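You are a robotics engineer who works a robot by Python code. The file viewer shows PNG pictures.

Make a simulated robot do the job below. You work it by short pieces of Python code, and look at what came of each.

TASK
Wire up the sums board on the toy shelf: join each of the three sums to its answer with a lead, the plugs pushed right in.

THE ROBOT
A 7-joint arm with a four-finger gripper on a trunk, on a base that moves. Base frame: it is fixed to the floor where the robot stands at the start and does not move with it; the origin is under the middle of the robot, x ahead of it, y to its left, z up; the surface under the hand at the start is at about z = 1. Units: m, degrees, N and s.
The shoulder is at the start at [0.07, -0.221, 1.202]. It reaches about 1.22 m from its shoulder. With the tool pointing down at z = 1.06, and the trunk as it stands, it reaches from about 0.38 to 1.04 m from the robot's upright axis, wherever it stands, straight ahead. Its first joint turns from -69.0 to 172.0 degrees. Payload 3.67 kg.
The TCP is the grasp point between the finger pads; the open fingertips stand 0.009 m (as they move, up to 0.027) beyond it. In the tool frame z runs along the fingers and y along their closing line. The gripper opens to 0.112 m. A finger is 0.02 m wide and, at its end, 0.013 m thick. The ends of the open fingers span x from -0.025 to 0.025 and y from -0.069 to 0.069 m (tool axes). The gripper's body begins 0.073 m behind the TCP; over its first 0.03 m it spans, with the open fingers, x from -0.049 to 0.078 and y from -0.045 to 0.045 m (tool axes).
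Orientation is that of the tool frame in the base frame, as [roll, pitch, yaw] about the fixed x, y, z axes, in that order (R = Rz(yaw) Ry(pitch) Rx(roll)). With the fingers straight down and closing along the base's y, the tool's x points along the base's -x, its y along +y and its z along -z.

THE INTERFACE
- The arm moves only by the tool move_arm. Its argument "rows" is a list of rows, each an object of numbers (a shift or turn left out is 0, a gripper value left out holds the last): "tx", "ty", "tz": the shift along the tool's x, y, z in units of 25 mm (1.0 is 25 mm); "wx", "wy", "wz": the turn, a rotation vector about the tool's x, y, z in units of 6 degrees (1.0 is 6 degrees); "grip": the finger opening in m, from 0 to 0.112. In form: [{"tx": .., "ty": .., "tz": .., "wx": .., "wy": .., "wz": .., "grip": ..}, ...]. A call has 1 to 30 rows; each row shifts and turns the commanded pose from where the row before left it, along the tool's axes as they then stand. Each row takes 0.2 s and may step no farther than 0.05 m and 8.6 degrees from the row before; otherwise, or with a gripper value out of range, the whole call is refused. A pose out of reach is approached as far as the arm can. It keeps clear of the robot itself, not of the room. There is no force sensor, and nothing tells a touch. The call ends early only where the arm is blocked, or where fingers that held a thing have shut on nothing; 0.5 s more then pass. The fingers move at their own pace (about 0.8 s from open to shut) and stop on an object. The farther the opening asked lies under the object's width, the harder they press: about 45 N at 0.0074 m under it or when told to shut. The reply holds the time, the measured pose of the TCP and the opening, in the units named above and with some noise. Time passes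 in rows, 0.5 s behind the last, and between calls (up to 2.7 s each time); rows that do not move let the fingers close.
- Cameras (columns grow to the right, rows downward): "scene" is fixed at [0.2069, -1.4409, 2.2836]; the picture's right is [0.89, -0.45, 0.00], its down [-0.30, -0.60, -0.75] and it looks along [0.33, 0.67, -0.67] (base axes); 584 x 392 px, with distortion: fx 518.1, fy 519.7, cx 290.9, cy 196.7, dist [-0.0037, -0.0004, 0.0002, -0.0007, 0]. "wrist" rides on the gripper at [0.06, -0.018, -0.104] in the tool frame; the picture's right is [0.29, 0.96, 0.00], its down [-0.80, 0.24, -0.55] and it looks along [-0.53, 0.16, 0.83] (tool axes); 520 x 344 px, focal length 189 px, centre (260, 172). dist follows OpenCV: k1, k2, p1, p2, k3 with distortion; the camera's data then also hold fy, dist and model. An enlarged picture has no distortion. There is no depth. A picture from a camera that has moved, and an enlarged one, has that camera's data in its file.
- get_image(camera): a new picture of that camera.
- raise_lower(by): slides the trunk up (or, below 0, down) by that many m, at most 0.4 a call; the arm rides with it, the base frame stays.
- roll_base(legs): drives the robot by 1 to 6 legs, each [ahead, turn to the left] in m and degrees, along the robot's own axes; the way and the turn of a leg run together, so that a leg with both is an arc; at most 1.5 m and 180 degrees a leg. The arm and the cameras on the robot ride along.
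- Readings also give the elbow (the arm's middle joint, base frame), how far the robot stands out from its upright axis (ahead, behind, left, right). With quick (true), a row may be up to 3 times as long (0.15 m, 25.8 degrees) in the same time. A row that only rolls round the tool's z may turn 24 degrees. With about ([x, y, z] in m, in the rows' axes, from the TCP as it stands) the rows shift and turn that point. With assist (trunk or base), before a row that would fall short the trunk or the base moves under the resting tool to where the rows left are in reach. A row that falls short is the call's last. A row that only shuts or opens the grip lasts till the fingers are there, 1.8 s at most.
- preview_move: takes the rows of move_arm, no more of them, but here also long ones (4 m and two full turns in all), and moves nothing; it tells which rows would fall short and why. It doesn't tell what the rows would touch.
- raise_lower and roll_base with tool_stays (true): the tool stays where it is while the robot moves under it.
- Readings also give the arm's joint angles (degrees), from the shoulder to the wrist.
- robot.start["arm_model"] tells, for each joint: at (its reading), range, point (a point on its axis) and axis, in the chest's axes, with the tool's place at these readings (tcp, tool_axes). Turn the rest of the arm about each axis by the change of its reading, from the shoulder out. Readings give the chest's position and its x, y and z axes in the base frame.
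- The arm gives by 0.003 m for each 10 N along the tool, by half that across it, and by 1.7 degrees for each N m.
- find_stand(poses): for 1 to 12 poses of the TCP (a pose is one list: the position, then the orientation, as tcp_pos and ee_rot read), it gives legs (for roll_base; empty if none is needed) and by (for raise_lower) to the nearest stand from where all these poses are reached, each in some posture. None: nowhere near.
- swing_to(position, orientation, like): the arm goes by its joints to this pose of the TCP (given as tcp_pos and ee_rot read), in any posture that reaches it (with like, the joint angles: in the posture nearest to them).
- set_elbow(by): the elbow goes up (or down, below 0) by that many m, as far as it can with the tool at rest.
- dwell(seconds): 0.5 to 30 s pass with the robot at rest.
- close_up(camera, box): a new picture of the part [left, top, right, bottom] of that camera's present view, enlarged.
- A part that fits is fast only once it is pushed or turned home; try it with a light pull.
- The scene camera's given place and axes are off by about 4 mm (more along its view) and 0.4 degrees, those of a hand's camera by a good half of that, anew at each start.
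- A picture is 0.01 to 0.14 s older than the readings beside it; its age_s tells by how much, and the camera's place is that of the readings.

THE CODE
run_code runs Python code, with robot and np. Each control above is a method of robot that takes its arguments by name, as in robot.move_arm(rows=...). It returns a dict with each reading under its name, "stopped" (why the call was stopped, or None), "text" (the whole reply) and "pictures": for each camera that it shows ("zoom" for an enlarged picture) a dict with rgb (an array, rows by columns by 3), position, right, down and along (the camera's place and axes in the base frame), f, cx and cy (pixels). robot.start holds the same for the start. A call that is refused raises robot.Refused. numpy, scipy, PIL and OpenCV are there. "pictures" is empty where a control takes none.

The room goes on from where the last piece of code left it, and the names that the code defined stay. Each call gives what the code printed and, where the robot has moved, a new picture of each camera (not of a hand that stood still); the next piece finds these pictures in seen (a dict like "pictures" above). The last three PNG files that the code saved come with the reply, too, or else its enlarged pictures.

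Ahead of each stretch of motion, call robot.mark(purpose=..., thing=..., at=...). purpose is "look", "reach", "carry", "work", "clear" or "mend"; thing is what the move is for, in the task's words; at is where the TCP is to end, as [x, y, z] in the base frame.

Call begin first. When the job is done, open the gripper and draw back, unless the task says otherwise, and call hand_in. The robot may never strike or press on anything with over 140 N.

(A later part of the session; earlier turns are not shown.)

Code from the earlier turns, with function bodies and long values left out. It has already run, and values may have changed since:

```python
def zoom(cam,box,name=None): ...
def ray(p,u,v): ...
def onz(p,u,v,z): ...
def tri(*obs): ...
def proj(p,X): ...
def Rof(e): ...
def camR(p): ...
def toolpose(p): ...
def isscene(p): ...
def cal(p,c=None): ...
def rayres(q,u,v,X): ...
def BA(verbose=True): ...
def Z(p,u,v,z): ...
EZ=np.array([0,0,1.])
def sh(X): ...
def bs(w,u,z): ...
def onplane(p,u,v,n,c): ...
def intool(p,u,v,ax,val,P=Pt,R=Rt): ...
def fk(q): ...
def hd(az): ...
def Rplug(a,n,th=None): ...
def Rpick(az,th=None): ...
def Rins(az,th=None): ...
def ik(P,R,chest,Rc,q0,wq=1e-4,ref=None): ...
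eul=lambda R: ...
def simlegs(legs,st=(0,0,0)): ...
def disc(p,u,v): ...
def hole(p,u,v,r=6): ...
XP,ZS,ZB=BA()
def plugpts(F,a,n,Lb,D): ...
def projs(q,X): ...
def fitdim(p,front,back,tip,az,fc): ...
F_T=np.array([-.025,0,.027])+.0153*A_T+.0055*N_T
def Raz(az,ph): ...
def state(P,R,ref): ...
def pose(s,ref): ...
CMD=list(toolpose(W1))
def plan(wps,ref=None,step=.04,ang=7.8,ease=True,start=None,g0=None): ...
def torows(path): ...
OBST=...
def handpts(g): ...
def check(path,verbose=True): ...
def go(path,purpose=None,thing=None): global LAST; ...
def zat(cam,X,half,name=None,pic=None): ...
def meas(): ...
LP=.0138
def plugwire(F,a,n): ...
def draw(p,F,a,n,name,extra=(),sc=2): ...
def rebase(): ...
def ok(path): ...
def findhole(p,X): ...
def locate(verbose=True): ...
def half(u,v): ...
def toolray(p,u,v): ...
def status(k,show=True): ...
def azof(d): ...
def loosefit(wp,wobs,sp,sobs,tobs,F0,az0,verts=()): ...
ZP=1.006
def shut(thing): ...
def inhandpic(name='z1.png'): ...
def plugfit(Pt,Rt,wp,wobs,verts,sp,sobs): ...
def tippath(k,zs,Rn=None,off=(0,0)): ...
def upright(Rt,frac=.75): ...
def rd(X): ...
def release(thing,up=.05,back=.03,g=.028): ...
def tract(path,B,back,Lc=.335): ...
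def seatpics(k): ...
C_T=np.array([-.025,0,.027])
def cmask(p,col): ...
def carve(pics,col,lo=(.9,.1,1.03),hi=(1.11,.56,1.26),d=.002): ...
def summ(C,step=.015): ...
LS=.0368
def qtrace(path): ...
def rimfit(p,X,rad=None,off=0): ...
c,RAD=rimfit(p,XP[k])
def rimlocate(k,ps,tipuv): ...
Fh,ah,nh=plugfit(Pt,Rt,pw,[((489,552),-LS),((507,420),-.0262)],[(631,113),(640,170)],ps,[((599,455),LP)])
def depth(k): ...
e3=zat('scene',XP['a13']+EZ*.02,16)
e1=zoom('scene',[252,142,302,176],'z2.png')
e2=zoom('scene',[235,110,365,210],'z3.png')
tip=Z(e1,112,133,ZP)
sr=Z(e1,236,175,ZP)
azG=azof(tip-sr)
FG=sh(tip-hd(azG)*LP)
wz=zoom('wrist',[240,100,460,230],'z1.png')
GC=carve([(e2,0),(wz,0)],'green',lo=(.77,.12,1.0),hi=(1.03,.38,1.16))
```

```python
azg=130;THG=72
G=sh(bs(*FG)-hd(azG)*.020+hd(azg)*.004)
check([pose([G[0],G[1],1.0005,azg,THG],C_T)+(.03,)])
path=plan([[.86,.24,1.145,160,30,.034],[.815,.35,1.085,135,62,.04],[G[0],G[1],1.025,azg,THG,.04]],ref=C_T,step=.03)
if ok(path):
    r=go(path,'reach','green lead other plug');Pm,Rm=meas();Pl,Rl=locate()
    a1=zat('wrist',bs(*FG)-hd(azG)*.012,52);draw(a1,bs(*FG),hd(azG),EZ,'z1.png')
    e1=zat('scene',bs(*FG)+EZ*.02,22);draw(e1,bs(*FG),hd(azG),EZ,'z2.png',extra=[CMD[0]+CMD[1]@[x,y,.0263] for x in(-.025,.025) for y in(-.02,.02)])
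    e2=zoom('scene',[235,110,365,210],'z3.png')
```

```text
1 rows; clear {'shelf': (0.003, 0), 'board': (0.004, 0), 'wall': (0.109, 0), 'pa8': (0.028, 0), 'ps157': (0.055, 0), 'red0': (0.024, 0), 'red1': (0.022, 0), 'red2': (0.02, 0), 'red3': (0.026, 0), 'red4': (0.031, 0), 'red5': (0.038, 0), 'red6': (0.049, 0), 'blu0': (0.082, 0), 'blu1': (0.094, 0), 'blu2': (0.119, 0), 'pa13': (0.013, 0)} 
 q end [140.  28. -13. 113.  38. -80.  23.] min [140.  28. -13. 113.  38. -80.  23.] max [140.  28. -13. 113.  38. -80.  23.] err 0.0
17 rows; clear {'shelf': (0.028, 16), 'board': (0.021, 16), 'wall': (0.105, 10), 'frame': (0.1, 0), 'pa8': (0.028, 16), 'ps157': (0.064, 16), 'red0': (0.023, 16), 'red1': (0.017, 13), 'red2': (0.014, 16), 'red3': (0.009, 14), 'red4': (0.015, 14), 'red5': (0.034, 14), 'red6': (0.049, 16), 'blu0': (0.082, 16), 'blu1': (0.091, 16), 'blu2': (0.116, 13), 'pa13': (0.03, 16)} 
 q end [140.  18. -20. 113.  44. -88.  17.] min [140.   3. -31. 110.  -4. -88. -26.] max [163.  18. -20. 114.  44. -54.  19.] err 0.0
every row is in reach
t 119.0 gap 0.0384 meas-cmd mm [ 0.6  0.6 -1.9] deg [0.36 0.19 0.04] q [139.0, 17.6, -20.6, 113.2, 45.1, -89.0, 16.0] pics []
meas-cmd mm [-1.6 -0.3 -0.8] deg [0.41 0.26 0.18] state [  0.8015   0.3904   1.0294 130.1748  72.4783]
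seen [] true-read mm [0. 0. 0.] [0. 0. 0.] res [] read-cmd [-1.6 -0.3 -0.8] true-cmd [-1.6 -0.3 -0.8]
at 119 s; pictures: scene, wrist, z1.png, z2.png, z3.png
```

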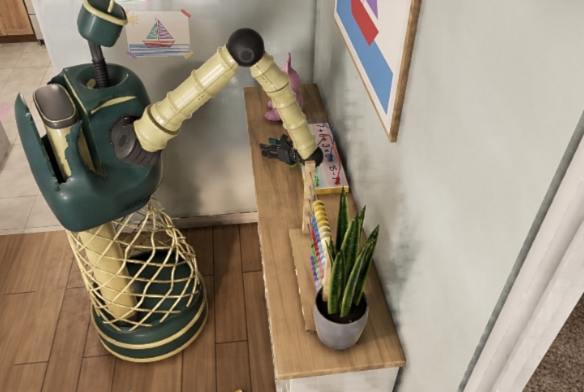

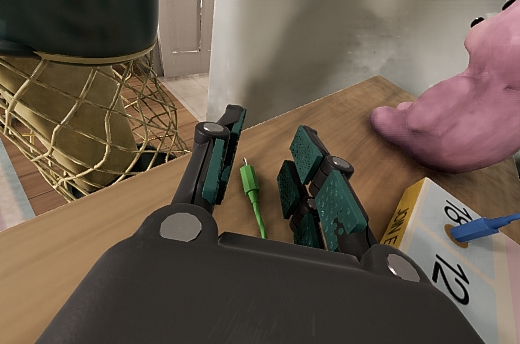

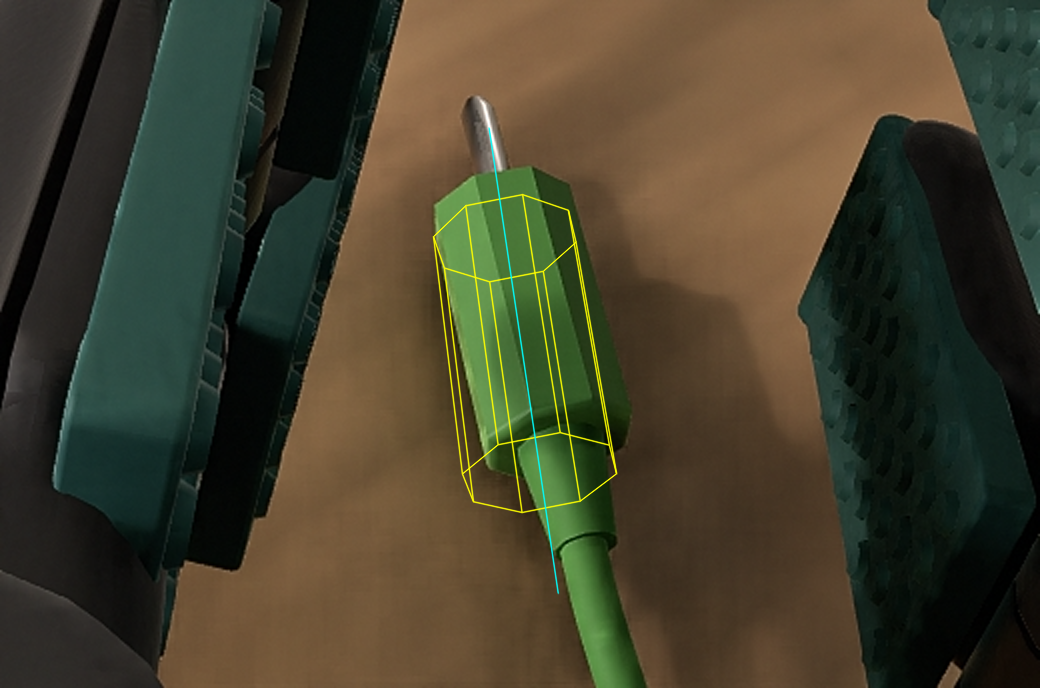

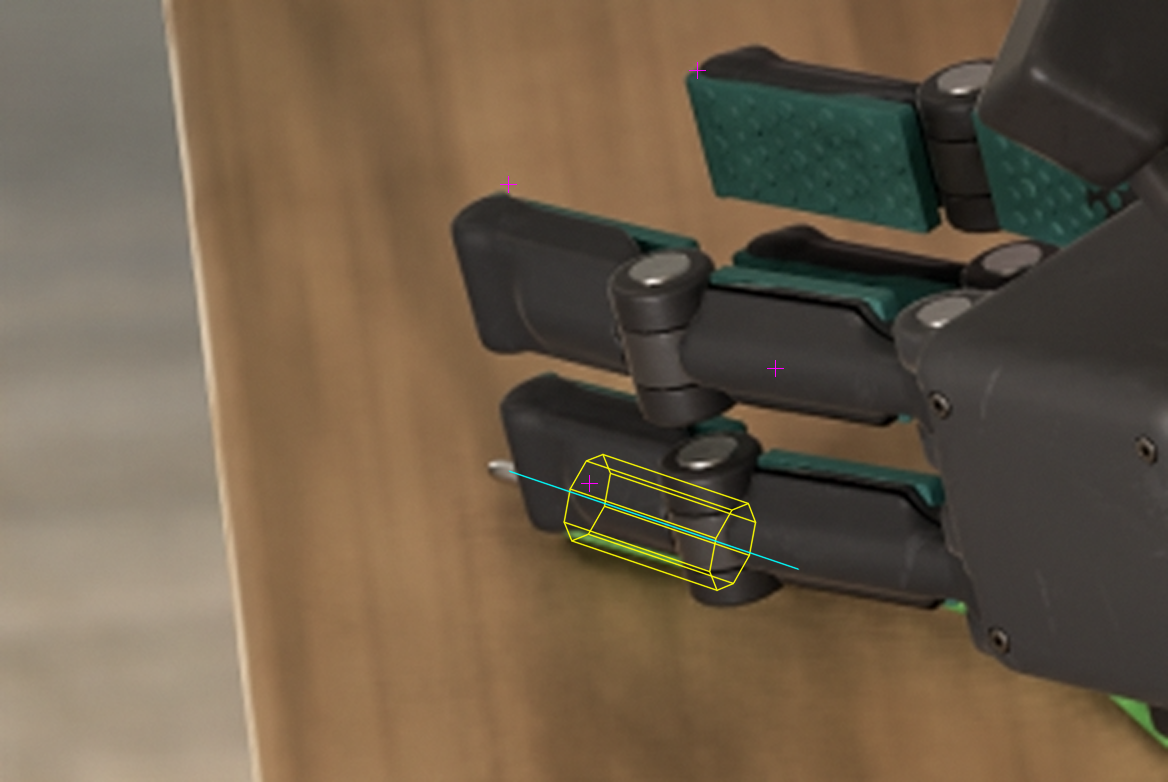

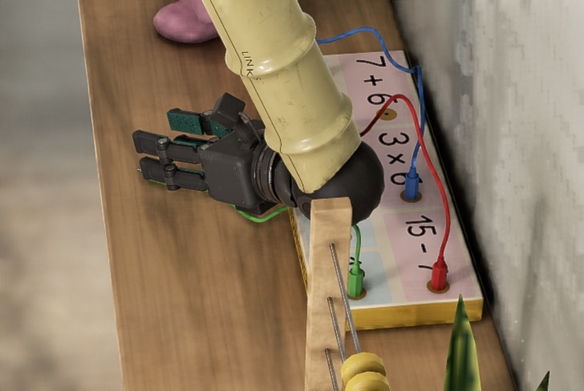

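```python
Pt,Rt,F,a,n=loosefit(a1,[((475,100),LP),((584,549),-LS)],e1,[((489,467),LP)],
   [((686,77),[.025,.0192,.0264]),((716,197),[.005,.0192,.0264]),((503,192),[.025,-.0192,.0264])],bs(*FG),azG,verts=[(435,206),(473,176),(531,167),(568,184)])
CMD[0],CMD[1]=Pt,Rt
G=sh(F-a*.020+hd(azg)*.004)
path=plan([[G[0],G[1],1.0007,azg,THG,.04]],ref=C_T,step=.012)
if ok(path):
    r=go(path,'reach','green lead other plug');Pm,Rm=meas()
    a1=zat('wrist',F-a*.008,52);draw(a1,F,a,n,'z1.png')
    e1=zat('scene',F+EZ*.02,22);draw(e1,F,a,n,'z2.png',extra=[CMD[0]+CMD[1]@[x,y,.0263] for x in(-.025,.025) for y in(-.02,.02)])
    e2=zoom('scene',[235,110,365,210],'z3.png')
```

```text
true-read [ 0.4 -0.1  0.2] true-cmd [-1.2 -0.4 -0.7] F [0.7971 0.3894 1.0058] az 149.2 pitch,roll [-0.1  8.9] rel sd [0.4 0.6 0.8] res [0.7 0.9 0.3 0.4 0.7 0.2 0.4 0.1 0.1 0.8]
5 rows; clear {'shelf': (0.004, 4), 'board': (0.006, 4), 'wall': (0.109, 0), 'pa8': (0.028, 4), 'ps157': (0.058, 4), 'red0': (0.024, 1), 'red1': (0.021, 2), 'red2': (0.014, 0), 'red3': (0.02, 1), 'red4': (0.026, 0), 'red5': (0.035, 0), 'red6': (0.05, 0), 'blu0': (0.081, 3), 'blu1': (0.092, 1), 'blu2': (0.118, 4), 'pa13': (0.016, 4)} 
 q end [137.  18. -20. 113.  46. -87.  15.] min [137.  18. -20. 113.  45. -89.  15.] max [139.  18. -20. 113.  46. -87.  16.] err 0.0
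every row is in reach
t 120.2 gap 0.0384 meas-cmd mm [1.9 0.6 0.6] deg [-0.15 -0.13 -0.37] q [137.1, 18.0, -19.8, 113.1, 45.7, -86.9, 14.9] pics []
meas-cmd mm [0.5 0.5 1.3] deg [-0.08 -0.05 -0.2 ] state [  0.8023   0.3947   1.007  129.7961  71.9058]
at 120 s; pictures: scene, wrist, z1.png, z2.png, z3.png
```

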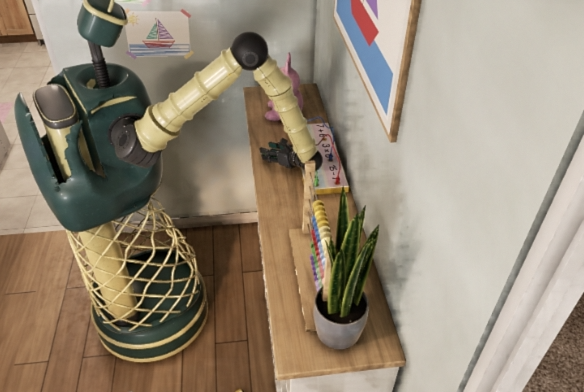

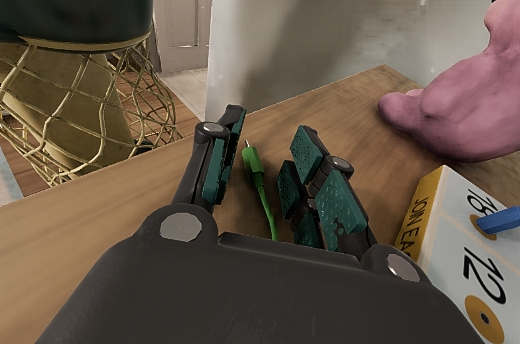

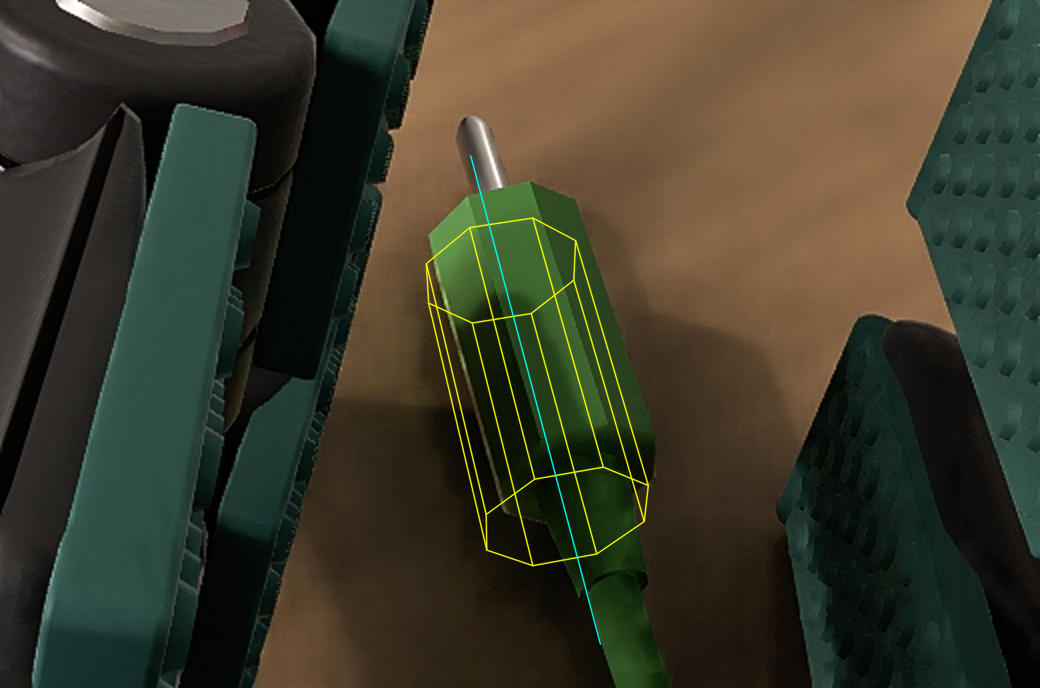

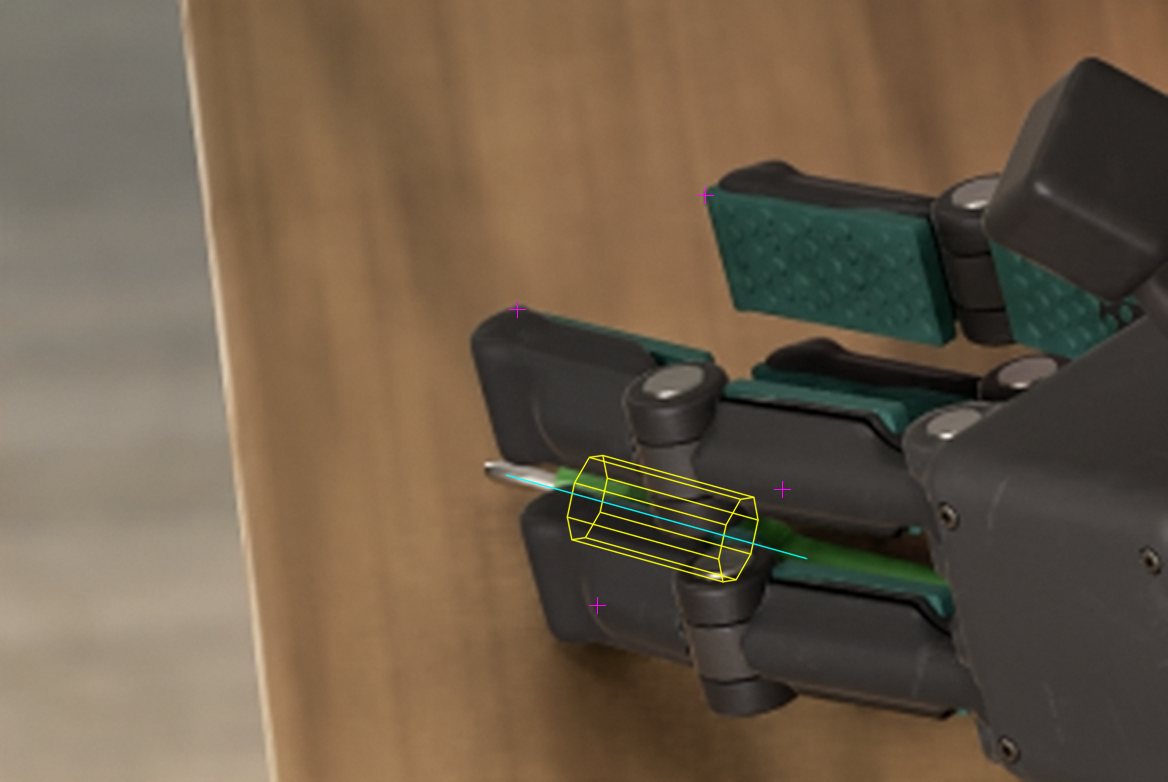

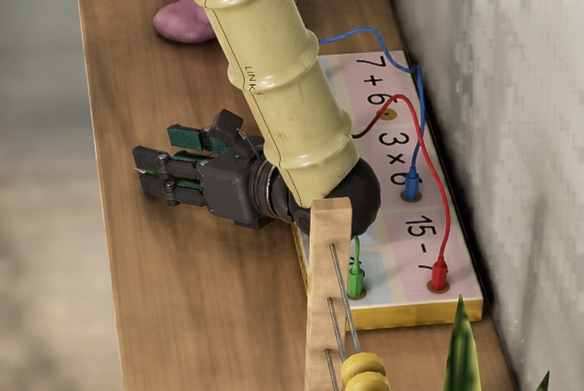

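```python
Pt,Rt,F,a,n=loosefit(a1,[((471,120),LP),((613,588),-LS)],e1,[((485,466),LP)],
   [((706,191),[.025,.0192,.0264]),((736,309),[.005,.0192,.0264]),((523,306),[.025,-.0192,.0264])],F,azof(a),verts=[(428,236),(470,195),(531,181),(575,200)])
d=F-a*.02-(Pt+Rt@C_T);print('pivot rel corner: along %.1f lateral %.1f up %.1f'%(d@hd(azg)*1000,d@Rt[:,1]*1000,d[2]*1000))
```

```text
true-read [ 0.1 -0.4 -0.1] true-cmd [0.6 0.  1.3] F [0.7943 0.3923 1.0056] az 150.6 pitch,roll [-0.4  3.9] rel sd [0.4 0.6 0.7] res [1.  1.1 1.5 0.7 0.5 0.2 0.4 0.2 0.  1. ]
pivot rel corner: along 0.5 lateral -0.4 up 3.8
at 120 s; pictures: none, as the robot has not moved
```

```python
CMD[0],CMD[1]=Pt,Rt;P,R=CMD;d=hd(azg)*.0067-EZ*.0012
go([(P+d*.5,R,.034),(P+d,R,.030)],'reach','green lead other plug');Pm,Rm=meas()
a1=zat('wrist',F-a*.010,48);draw(a1,F,a,n,'z1.png')
e1=zat('scene',F+EZ*.02,22);draw(e1,F,a,n,'z2.png',extra=[CMD[0]+CMD[1]@[x,y,.0267] for x in(-.025,.025) for y in(-.015,.015)])
```

```text
t 121.0 gap 0.0302 meas-cmd mm [1.8 0.1 0.1] deg [-0.08 -0.07 -0.07] q [137.1, 17.8, -19.3, 113.7, 46.0, -86.3, 14.8] pics []
meas-cmd mm [ 0.1  0.7 -0. ] deg [-0.04 -0.14 -0.07] state [  0.7983   0.4001   1.0056 129.724   71.7911]
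at 121 s; pictures: scene, wrist, z1.png, z2.png
```

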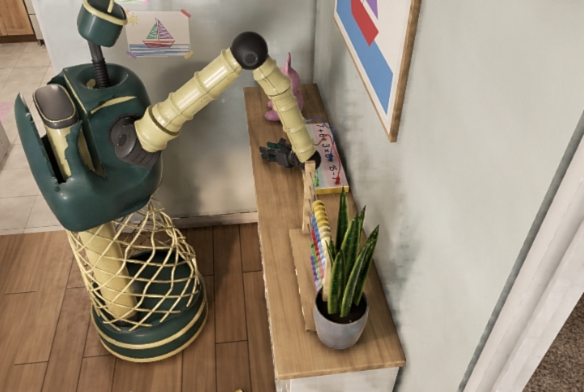

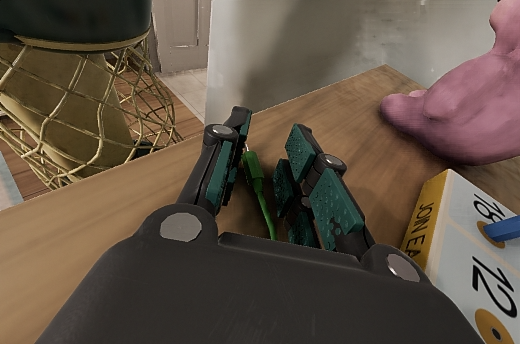

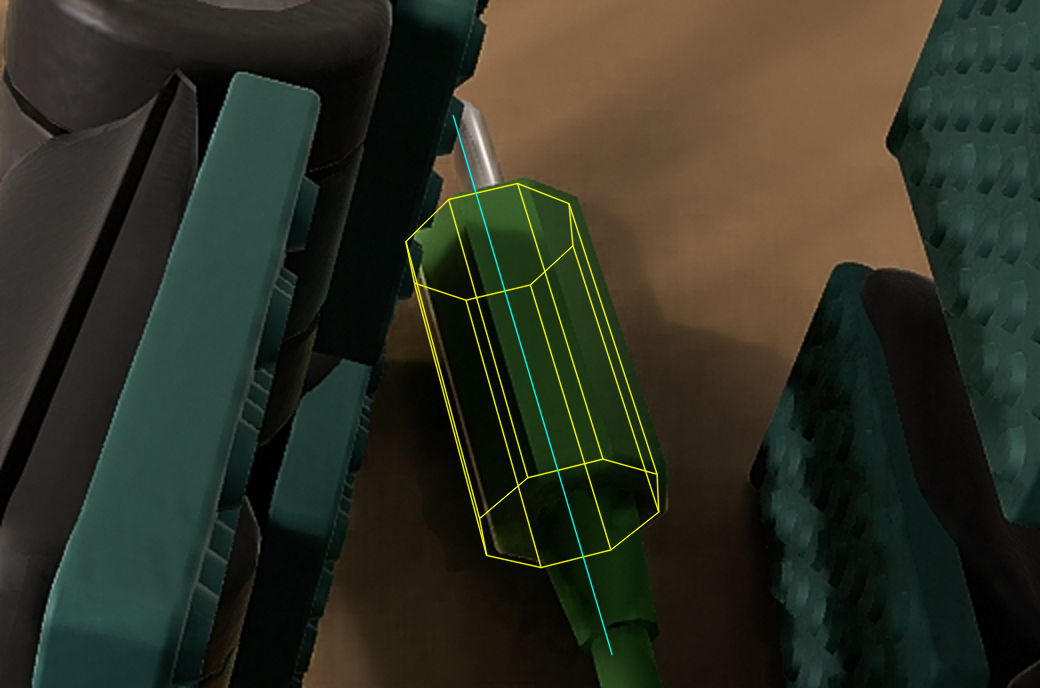

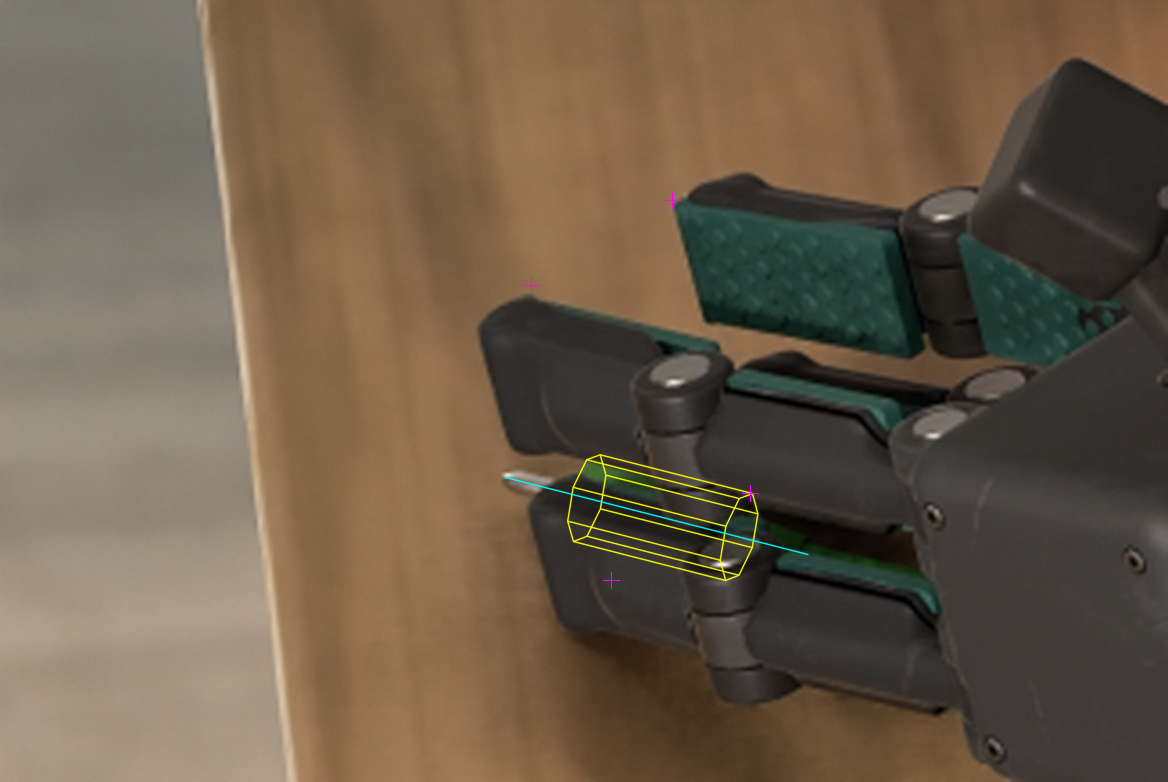

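```python
go([(CMD[0],CMD[1],0.)],'reach','green lead other plug');Pm,Rm=meas()
t=np.radians(THG);ah=np.array([np.cos(t),0,np.sin(t)]);nh=np.array([np.sin(t),0,-np.cos(t)]);Fh=C_T+ah*.0176+nh*.0052+[0,.0004,0];TIP=Fh+ah*LP
pw0=inhandpic()
ps0=zat('scene',Pm+Rm@F_T+EZ*.02,22);draw(ps0,Pm+Rm@Fh,Rm@ah,Rm@nh,'z2.png',extra=[Pm+Rm@[x,y,.027] for x in(-.025,.025) for y in(-.007,.007)])
```

```text
t 121.8 gap 0.0138 meas-cmd mm [ 1.4 -0.2 -0.1] deg [ 0.   -0.01  0.03] q [137.1, 17.9, -19.3, 113.7, 46.0, -86.3, 14.8] pics []
meas-cmd mm [-0.4  0.5 -0.2] deg [ 0.04 -0.09 -0.06] state [  0.7978   0.3999   1.0054 129.7332  71.8778]
at 122 s; pictures: scene, wrist, z1.png, z2.png
```

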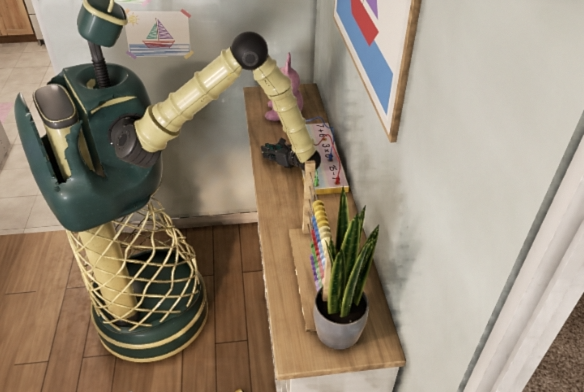

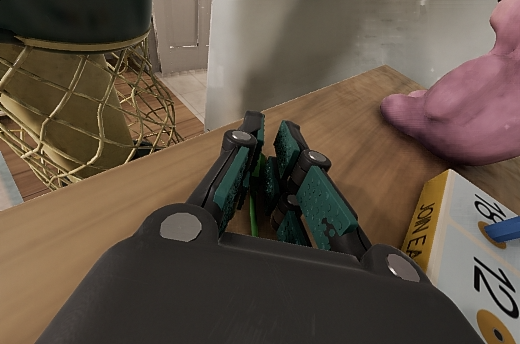

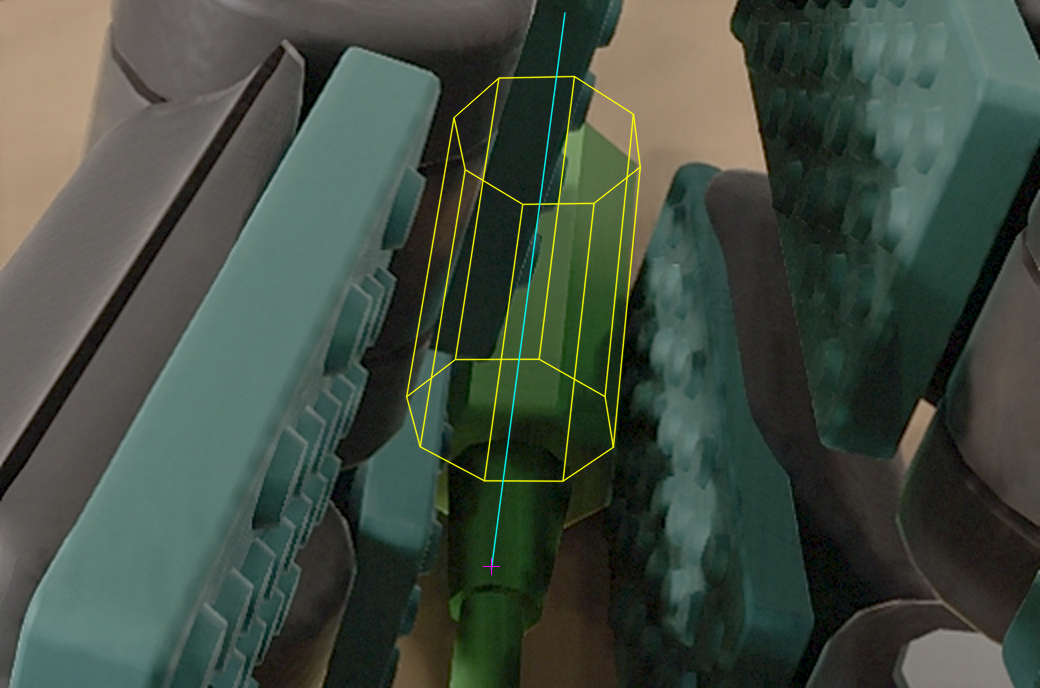

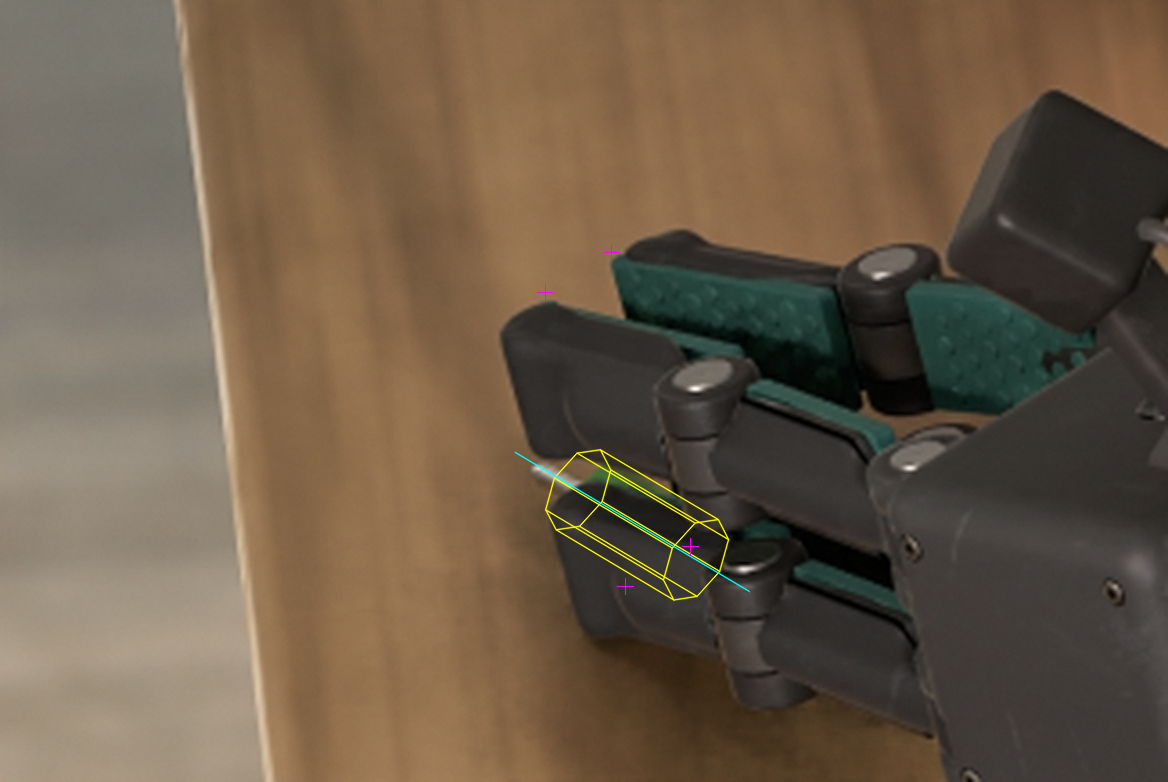

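```python
Pt,Rt,F,a,n=loosefit(pw0,[((496,617),-LS),((509,472),-.0262)],ps0,[((533,468),LP)],
   [((611,261),[.025,.007,.027]),((553,302),[.025,-.007,.027])],Pm+Rm@Fh,130,verts=[(583,123),(635,165)])
f_=Rt.T@(F-Pt);a_=Rt.T@a
print('front ahead of corner',(f_-C_T)@ah*1000,'up',(f_-C_T)@nh*1000,'theta',np.degrees(np.arctan2(a_[2],a_[0])),'margin',(f_-[.025,0,.027])@a_*1000)
```

```text
true-read [ 0.2 -0.7 -0.3] true-cmd [-0.2 -0.2 -0.5] F [0.7995 0.398  1.0052] az 130.5 pitch,roll [-1.5  9.6] rel sd [0.5 1.  1. ] res [0.4 1.  0.7 0.2 0.6 0.8 1.3]
front ahead of corner 13.634952041578373 up 5.033022657481441 theta 73.37702619992541 margin -0.7986572124458992
at 122 s; pictures: none, as the robot has not moved
```

```python
P,R=CMD;d=-hd(azg)*.0035
go([(P,R,.022),(P+d,R,.022)],'mend','green lead other plug');Pm,Rm=meas()
pw0=inhandpic()
ps0=zat('scene',Pm+Rm@F_T+EZ*.02,22);draw(ps0,Pm+Rm@Fh,Rm@ah,Rm@nh,'z2.png',extra=[Pm+Rm@[x,y,.027] for x in(-.025,.025) for y in(-.011,.011)])
```

```text
t 122.8 gap 0.0215 meas-cmd mm [ 2.7 -0.1 -0.1] deg [ 0.   -0.01  0.03] q [137.1, 18.1, -19.5, 113.4, 45.8, -86.7, 15.0] pics []
meas-cmd mm [1.  0.4 1.2] deg [ 0.07  0.01 -0.04] state [  0.8014   0.3972   1.0069 129.7524  71.9673]
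at 123 s; pictures: scene, wrist, z1.png, z2.png
```

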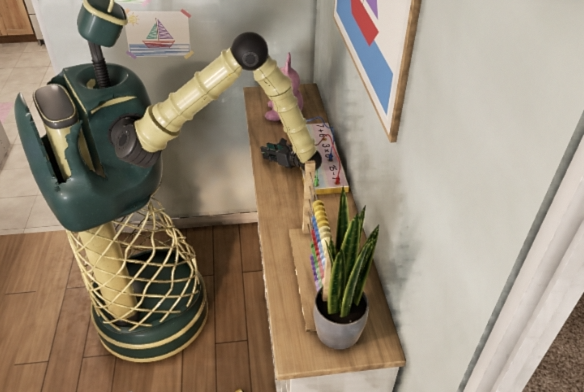

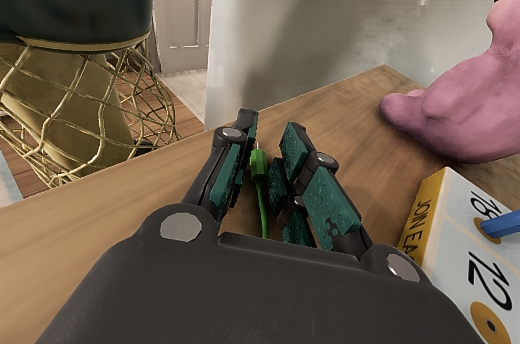

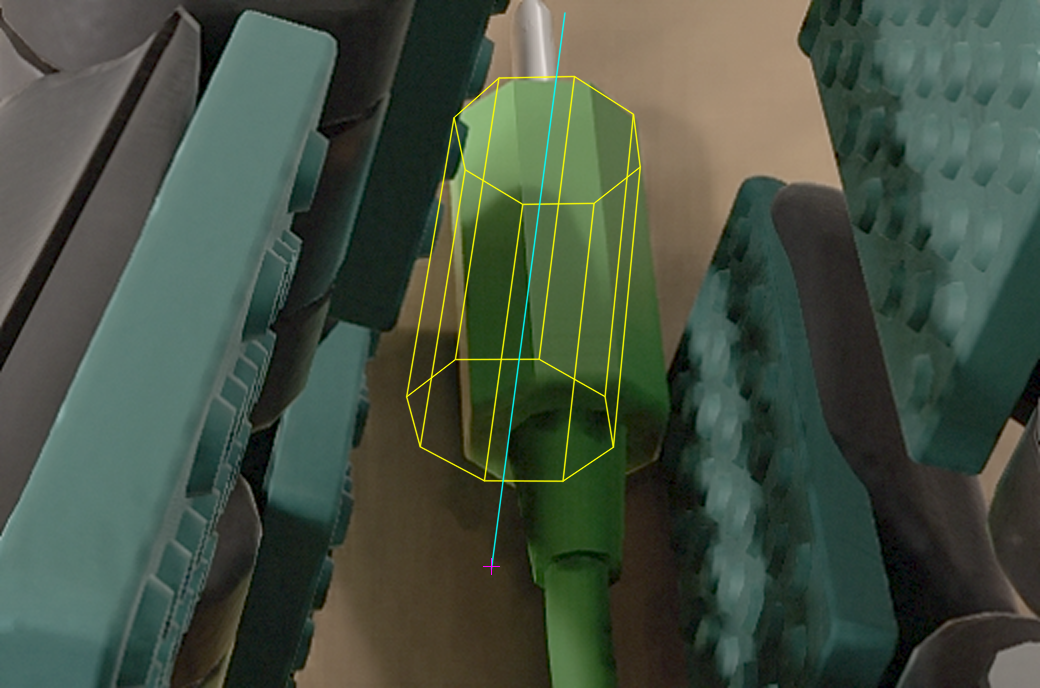

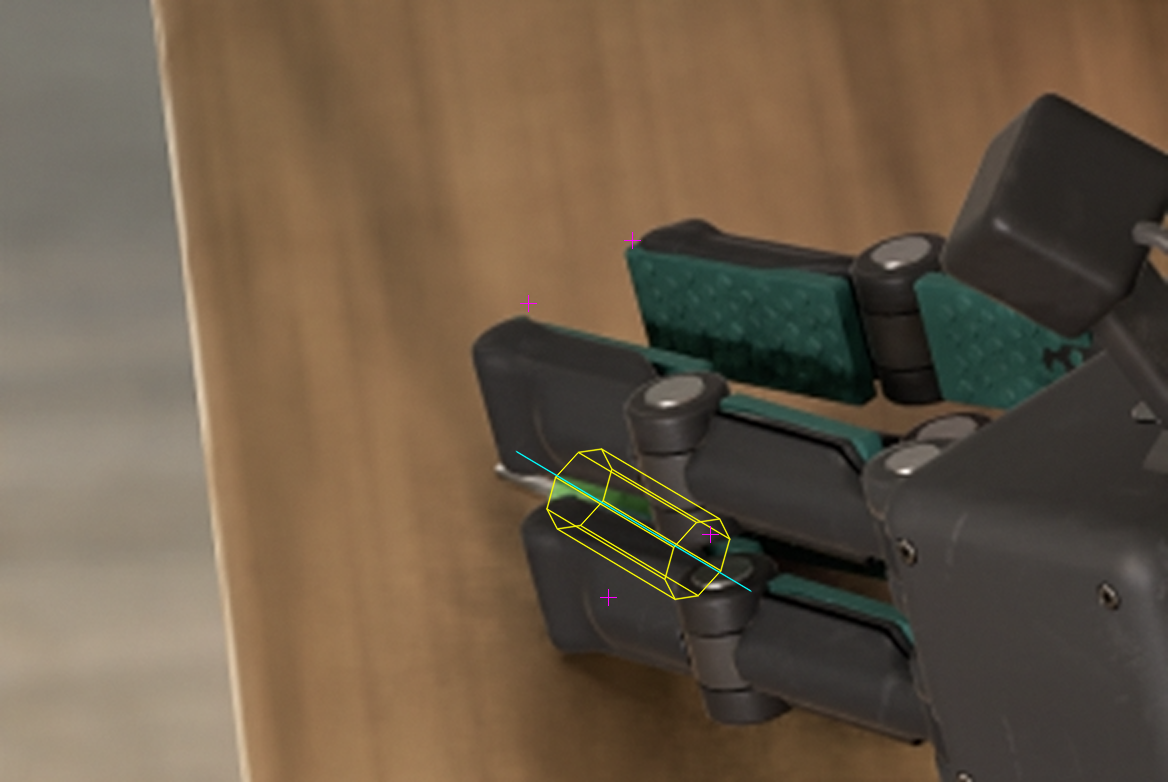

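```python
go([(CMD[0],CMD[1],0.)],'reach','green lead other plug');Pm,Rm=meas()
pw0=inhandpic()
ps0=zat('scene',Pm+Rm@F_T+EZ*.02,22);draw(ps0,Pm+Rm@Fh,Rm@ah,Rm@nh,'z2.png',extra=[Pm+Rm@[x,y,.027] for x in(-.025,.025) for y in(-.007,.007)])
T=sh(XP['s76'])
path=plan([[.798,.396,1.06,129,68],[.835,.395,1.14,135,35],[.92,.405,1.15,158,-3],[.985,.412,1.115,178,-16]],ref=Fh,step=.028)
ok(path)
def span(path): print('span',[round(float(np.linalg.norm(p+r@(Fh-ah*LS)-XP['a13']-EZ*LS)),3) for p,r,g in path])
span(path)
```

```text
t 123.6 gap 0.0138 meas-cmd mm [ 2.9 -0.1 -0.3] deg [ 0.   -0.01 -0.07] q [137.0, 18.1, -19.5, 113.3, 45.8, -86.7, 15.0] pics []
meas-cmd mm [1.4 0.2 0.9] deg [ 0.08  0.03 -0.05] state [  0.8017   0.3969   1.0066 129.7497  71.9833]
18 rows; clear {'shelf': (0.013, 0), 'board': (0.015, 0), 'wall': (0.114, 0), 'pa8': (0.03, 0), 'ps157': (0.064, 0), 'pa18': (0.066, 17), 'red0': (0.025, 0), 'red1': (0.023, 0), 'red2': (0.015, 1), 'red3': (0.016, 2), 'red4': (0.027, 2), 'red5': (0.041, 0), 'red6': (0.056, 0), 'blu0': (0.083, 0), 'blu1': (0.09, 17), 'blu2': (0.071, 17), 'blu3': (0.056, 17), 'blu4': (0.047, 17), 'blu5': (0.032, 17), 'blu6': (0.028, 17), 'blu7': (0.044, 17), 'pa13': (0.024, 0)} 
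 q end [158. -11. -15. 115.  21. -31.   2.] min [138. -16. -25. 113.  21. -87.   2.] max [160.  18. -15. 116.  46. -31.  27.] err 0.0
every row is in reach
span [0.269, 0.265, 0.263, 0.262, 0.262, 0.264, 0.267, 0.268, 0.269, 0.271, 0.274, 0.276, 0.278, 0.28, 0.278, 0.275, 0.274, 0.274]
at 124 s; pictures: scene, wrist, z1.png, z2.png
```

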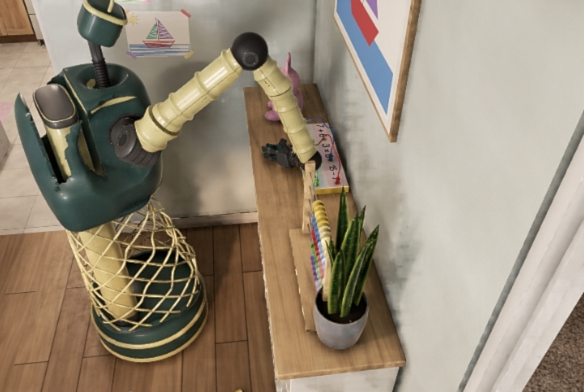

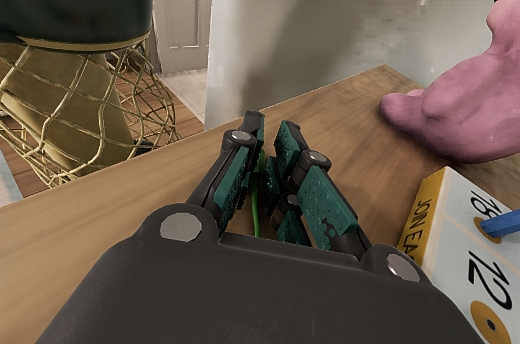

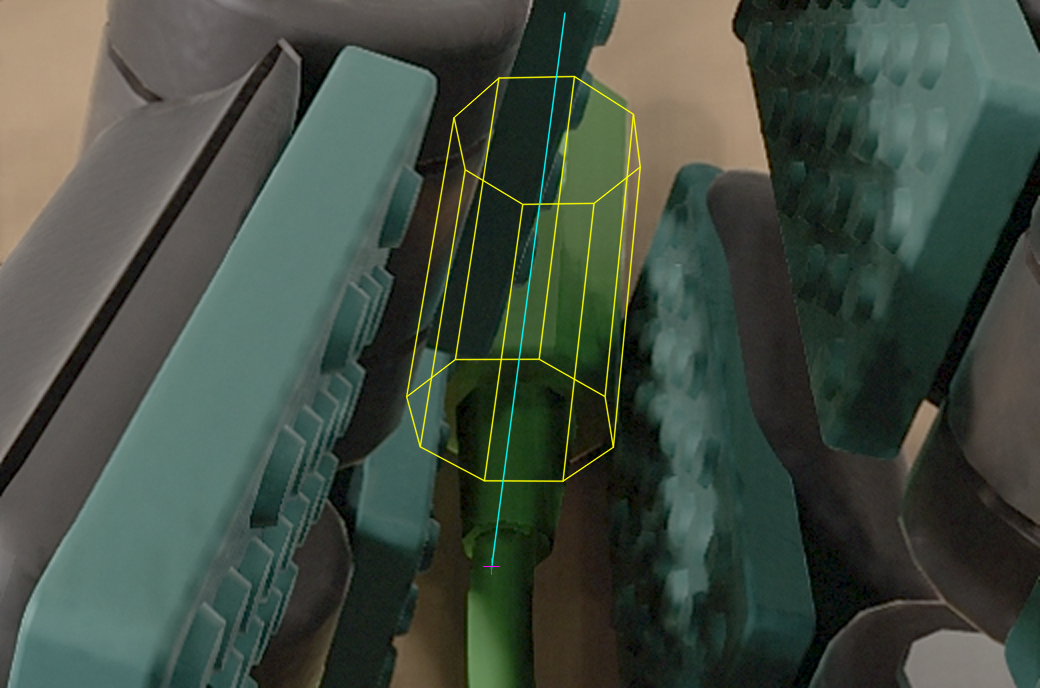

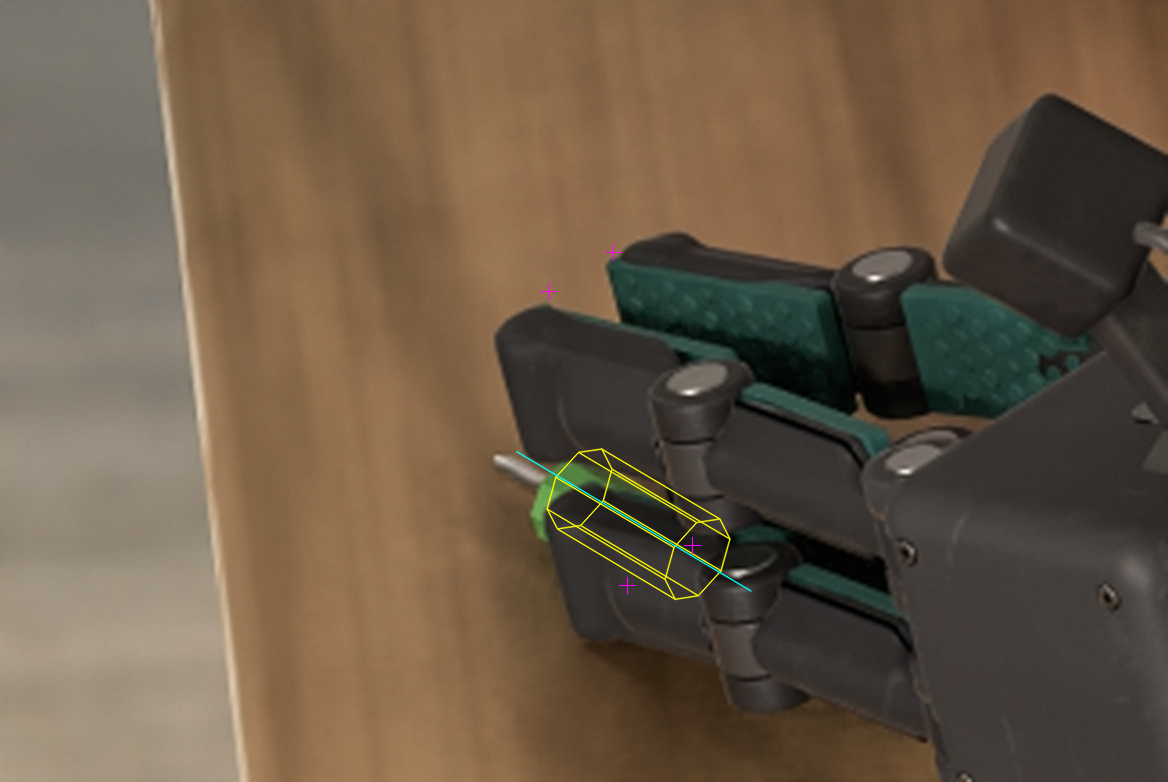

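```python
r=go(path,'carry','green lead plug to sum 7+6');Pt,Rt=locate()
Fh=Fh+ah*.0016+[0,-.0006,0];TIP=Fh+ah*LP
pw=inhandpic()
ps=zat('scene',Pt+Rt@Fh,16);draw(ps,Pt+Rt@Fh,Rt@ah,Rt@nh,'z2.png')
e2=zoom('scene',[260,100,370,195],'z3.png')
```

```text
t 127.7 gap 0.0138 meas-cmd mm [-0.4  1.9 -0.2] deg [ 0.09 -0.3   0.36] q [158.7, -8.5, -12.9, 115.5, 14.5, -30.2, 7.1] pics []
seen ['a21', 'a12'] true-read mm [-1.9  2.1  2.8] [-0.01  0.01 -0.01] res [0.12 0.15] read-cmd [ 0.3  2.5 -0.9] true-cmd [-1.6  4.6  1.9]
at 129 s; pictures: scene, wrist, z1.png, z2.png, z3.png
```

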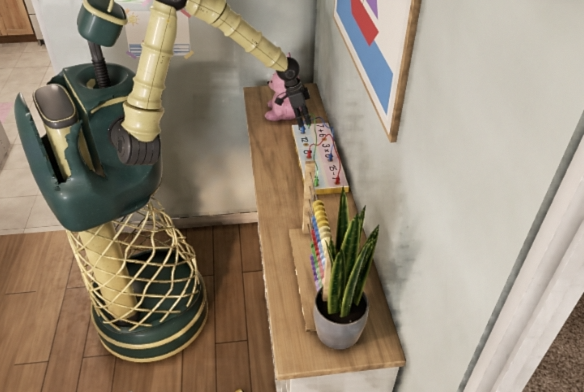

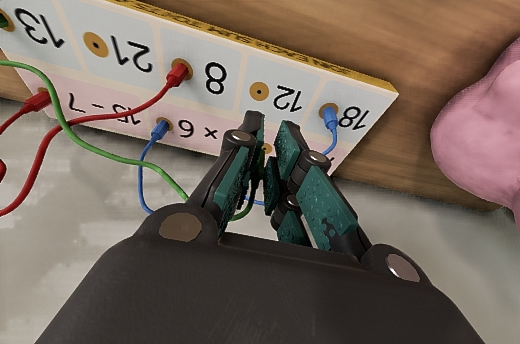

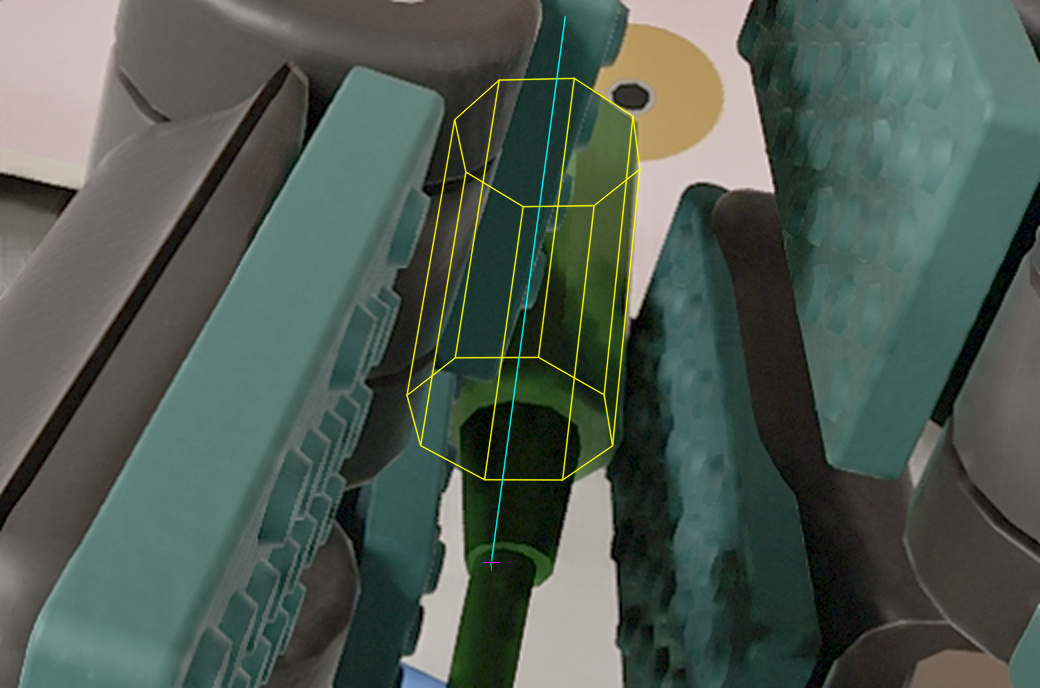

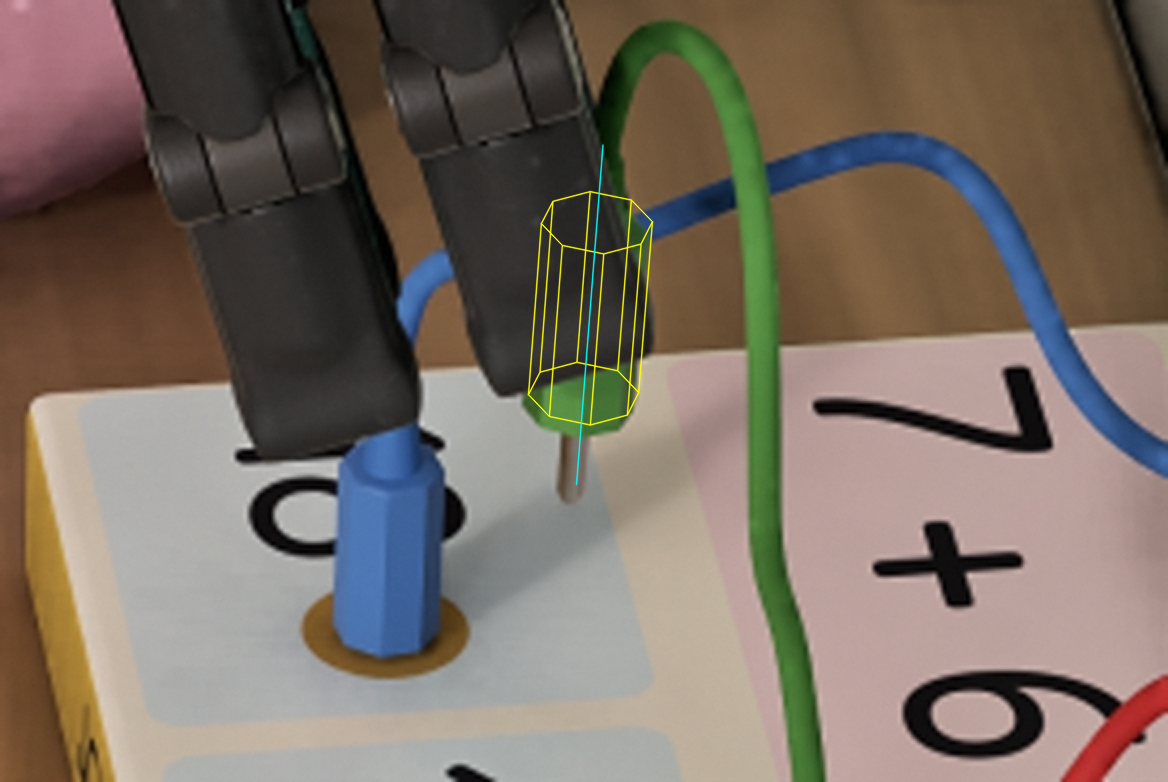

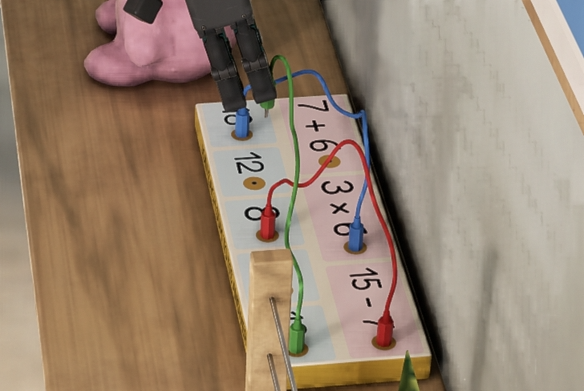

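```python
CMD[0],CMD[1]=Pt,Rt
path=plan([[1.008,.418,1.060,184,-17],[T[0],T[1],T[2]+LP+.009,188,-17.5]],ref=Fh,step=.018)
span(path)
if ok(path):
    r=go(path,'carry','green lead plug to sum 7+6')
    Pt,Rt,pw,ps=status('s76');pw=inhandpic()
    e2=zoom('scene',[260,100,370,195],'z3.png')
```

```text
span [0.276, 0.273, 0.27, 0.269, 0.27, 0.277, 0.285, 0.291, 0.293]
9 rows; clear {'shelf': (0.06, 8), 'board': (0.027, 8), 'wall': (0.053, 8), 'pa8': (0.068, 4), 'pa18': (0.038, 7), 'red0': (0.071, 4), 'red1': (0.076, 5), 'red2': (0.096, 4), 'red3': (0.116, 4), 'blu0': (0.094, 6), 'blu1': (0.058, 8), 'blu2': (0.033, 8), 'blu3': (0.009, 7), 'blu4': (0.001, 7), 'blu5': (0.003, 6), 'blu6': (-0.0, 8), 'blu7': (0.017, 8)} 
 q end [150.  -2. -11. 109.  11. -25.   0.] min [150.  -9. -13. 109.  11. -30.   0.] max [158.  -2. -11. 116.  15. -24.   7.] err 0.0
every row is in reach
t 130.7 gap 0.0138 meas-cmd mm [ 1.3 -4.2 -2.5] deg [-0.31  0.16 -0.36] q [149.3, -2.2, -11.0, 108.7, 10.7, -24.7, 0.5] pics []
seen ['a12'] true-read mm [-2.4 -0.1 -0.6] [ 0.    0.01 -0.  ] res [0.06] read-cmd [ 1.4 -3.  -3. ] true-cmd [-1.  -3.1 -3.6]
tip - socket mm [-1.4 -3.5  5.3] axis [-0.013 -0.005 -1.   ] cmd tip [-0.1 -0.   9. ]
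at 131 s; pictures: scene, wrist, z2.png, z1.png, z3.png
```

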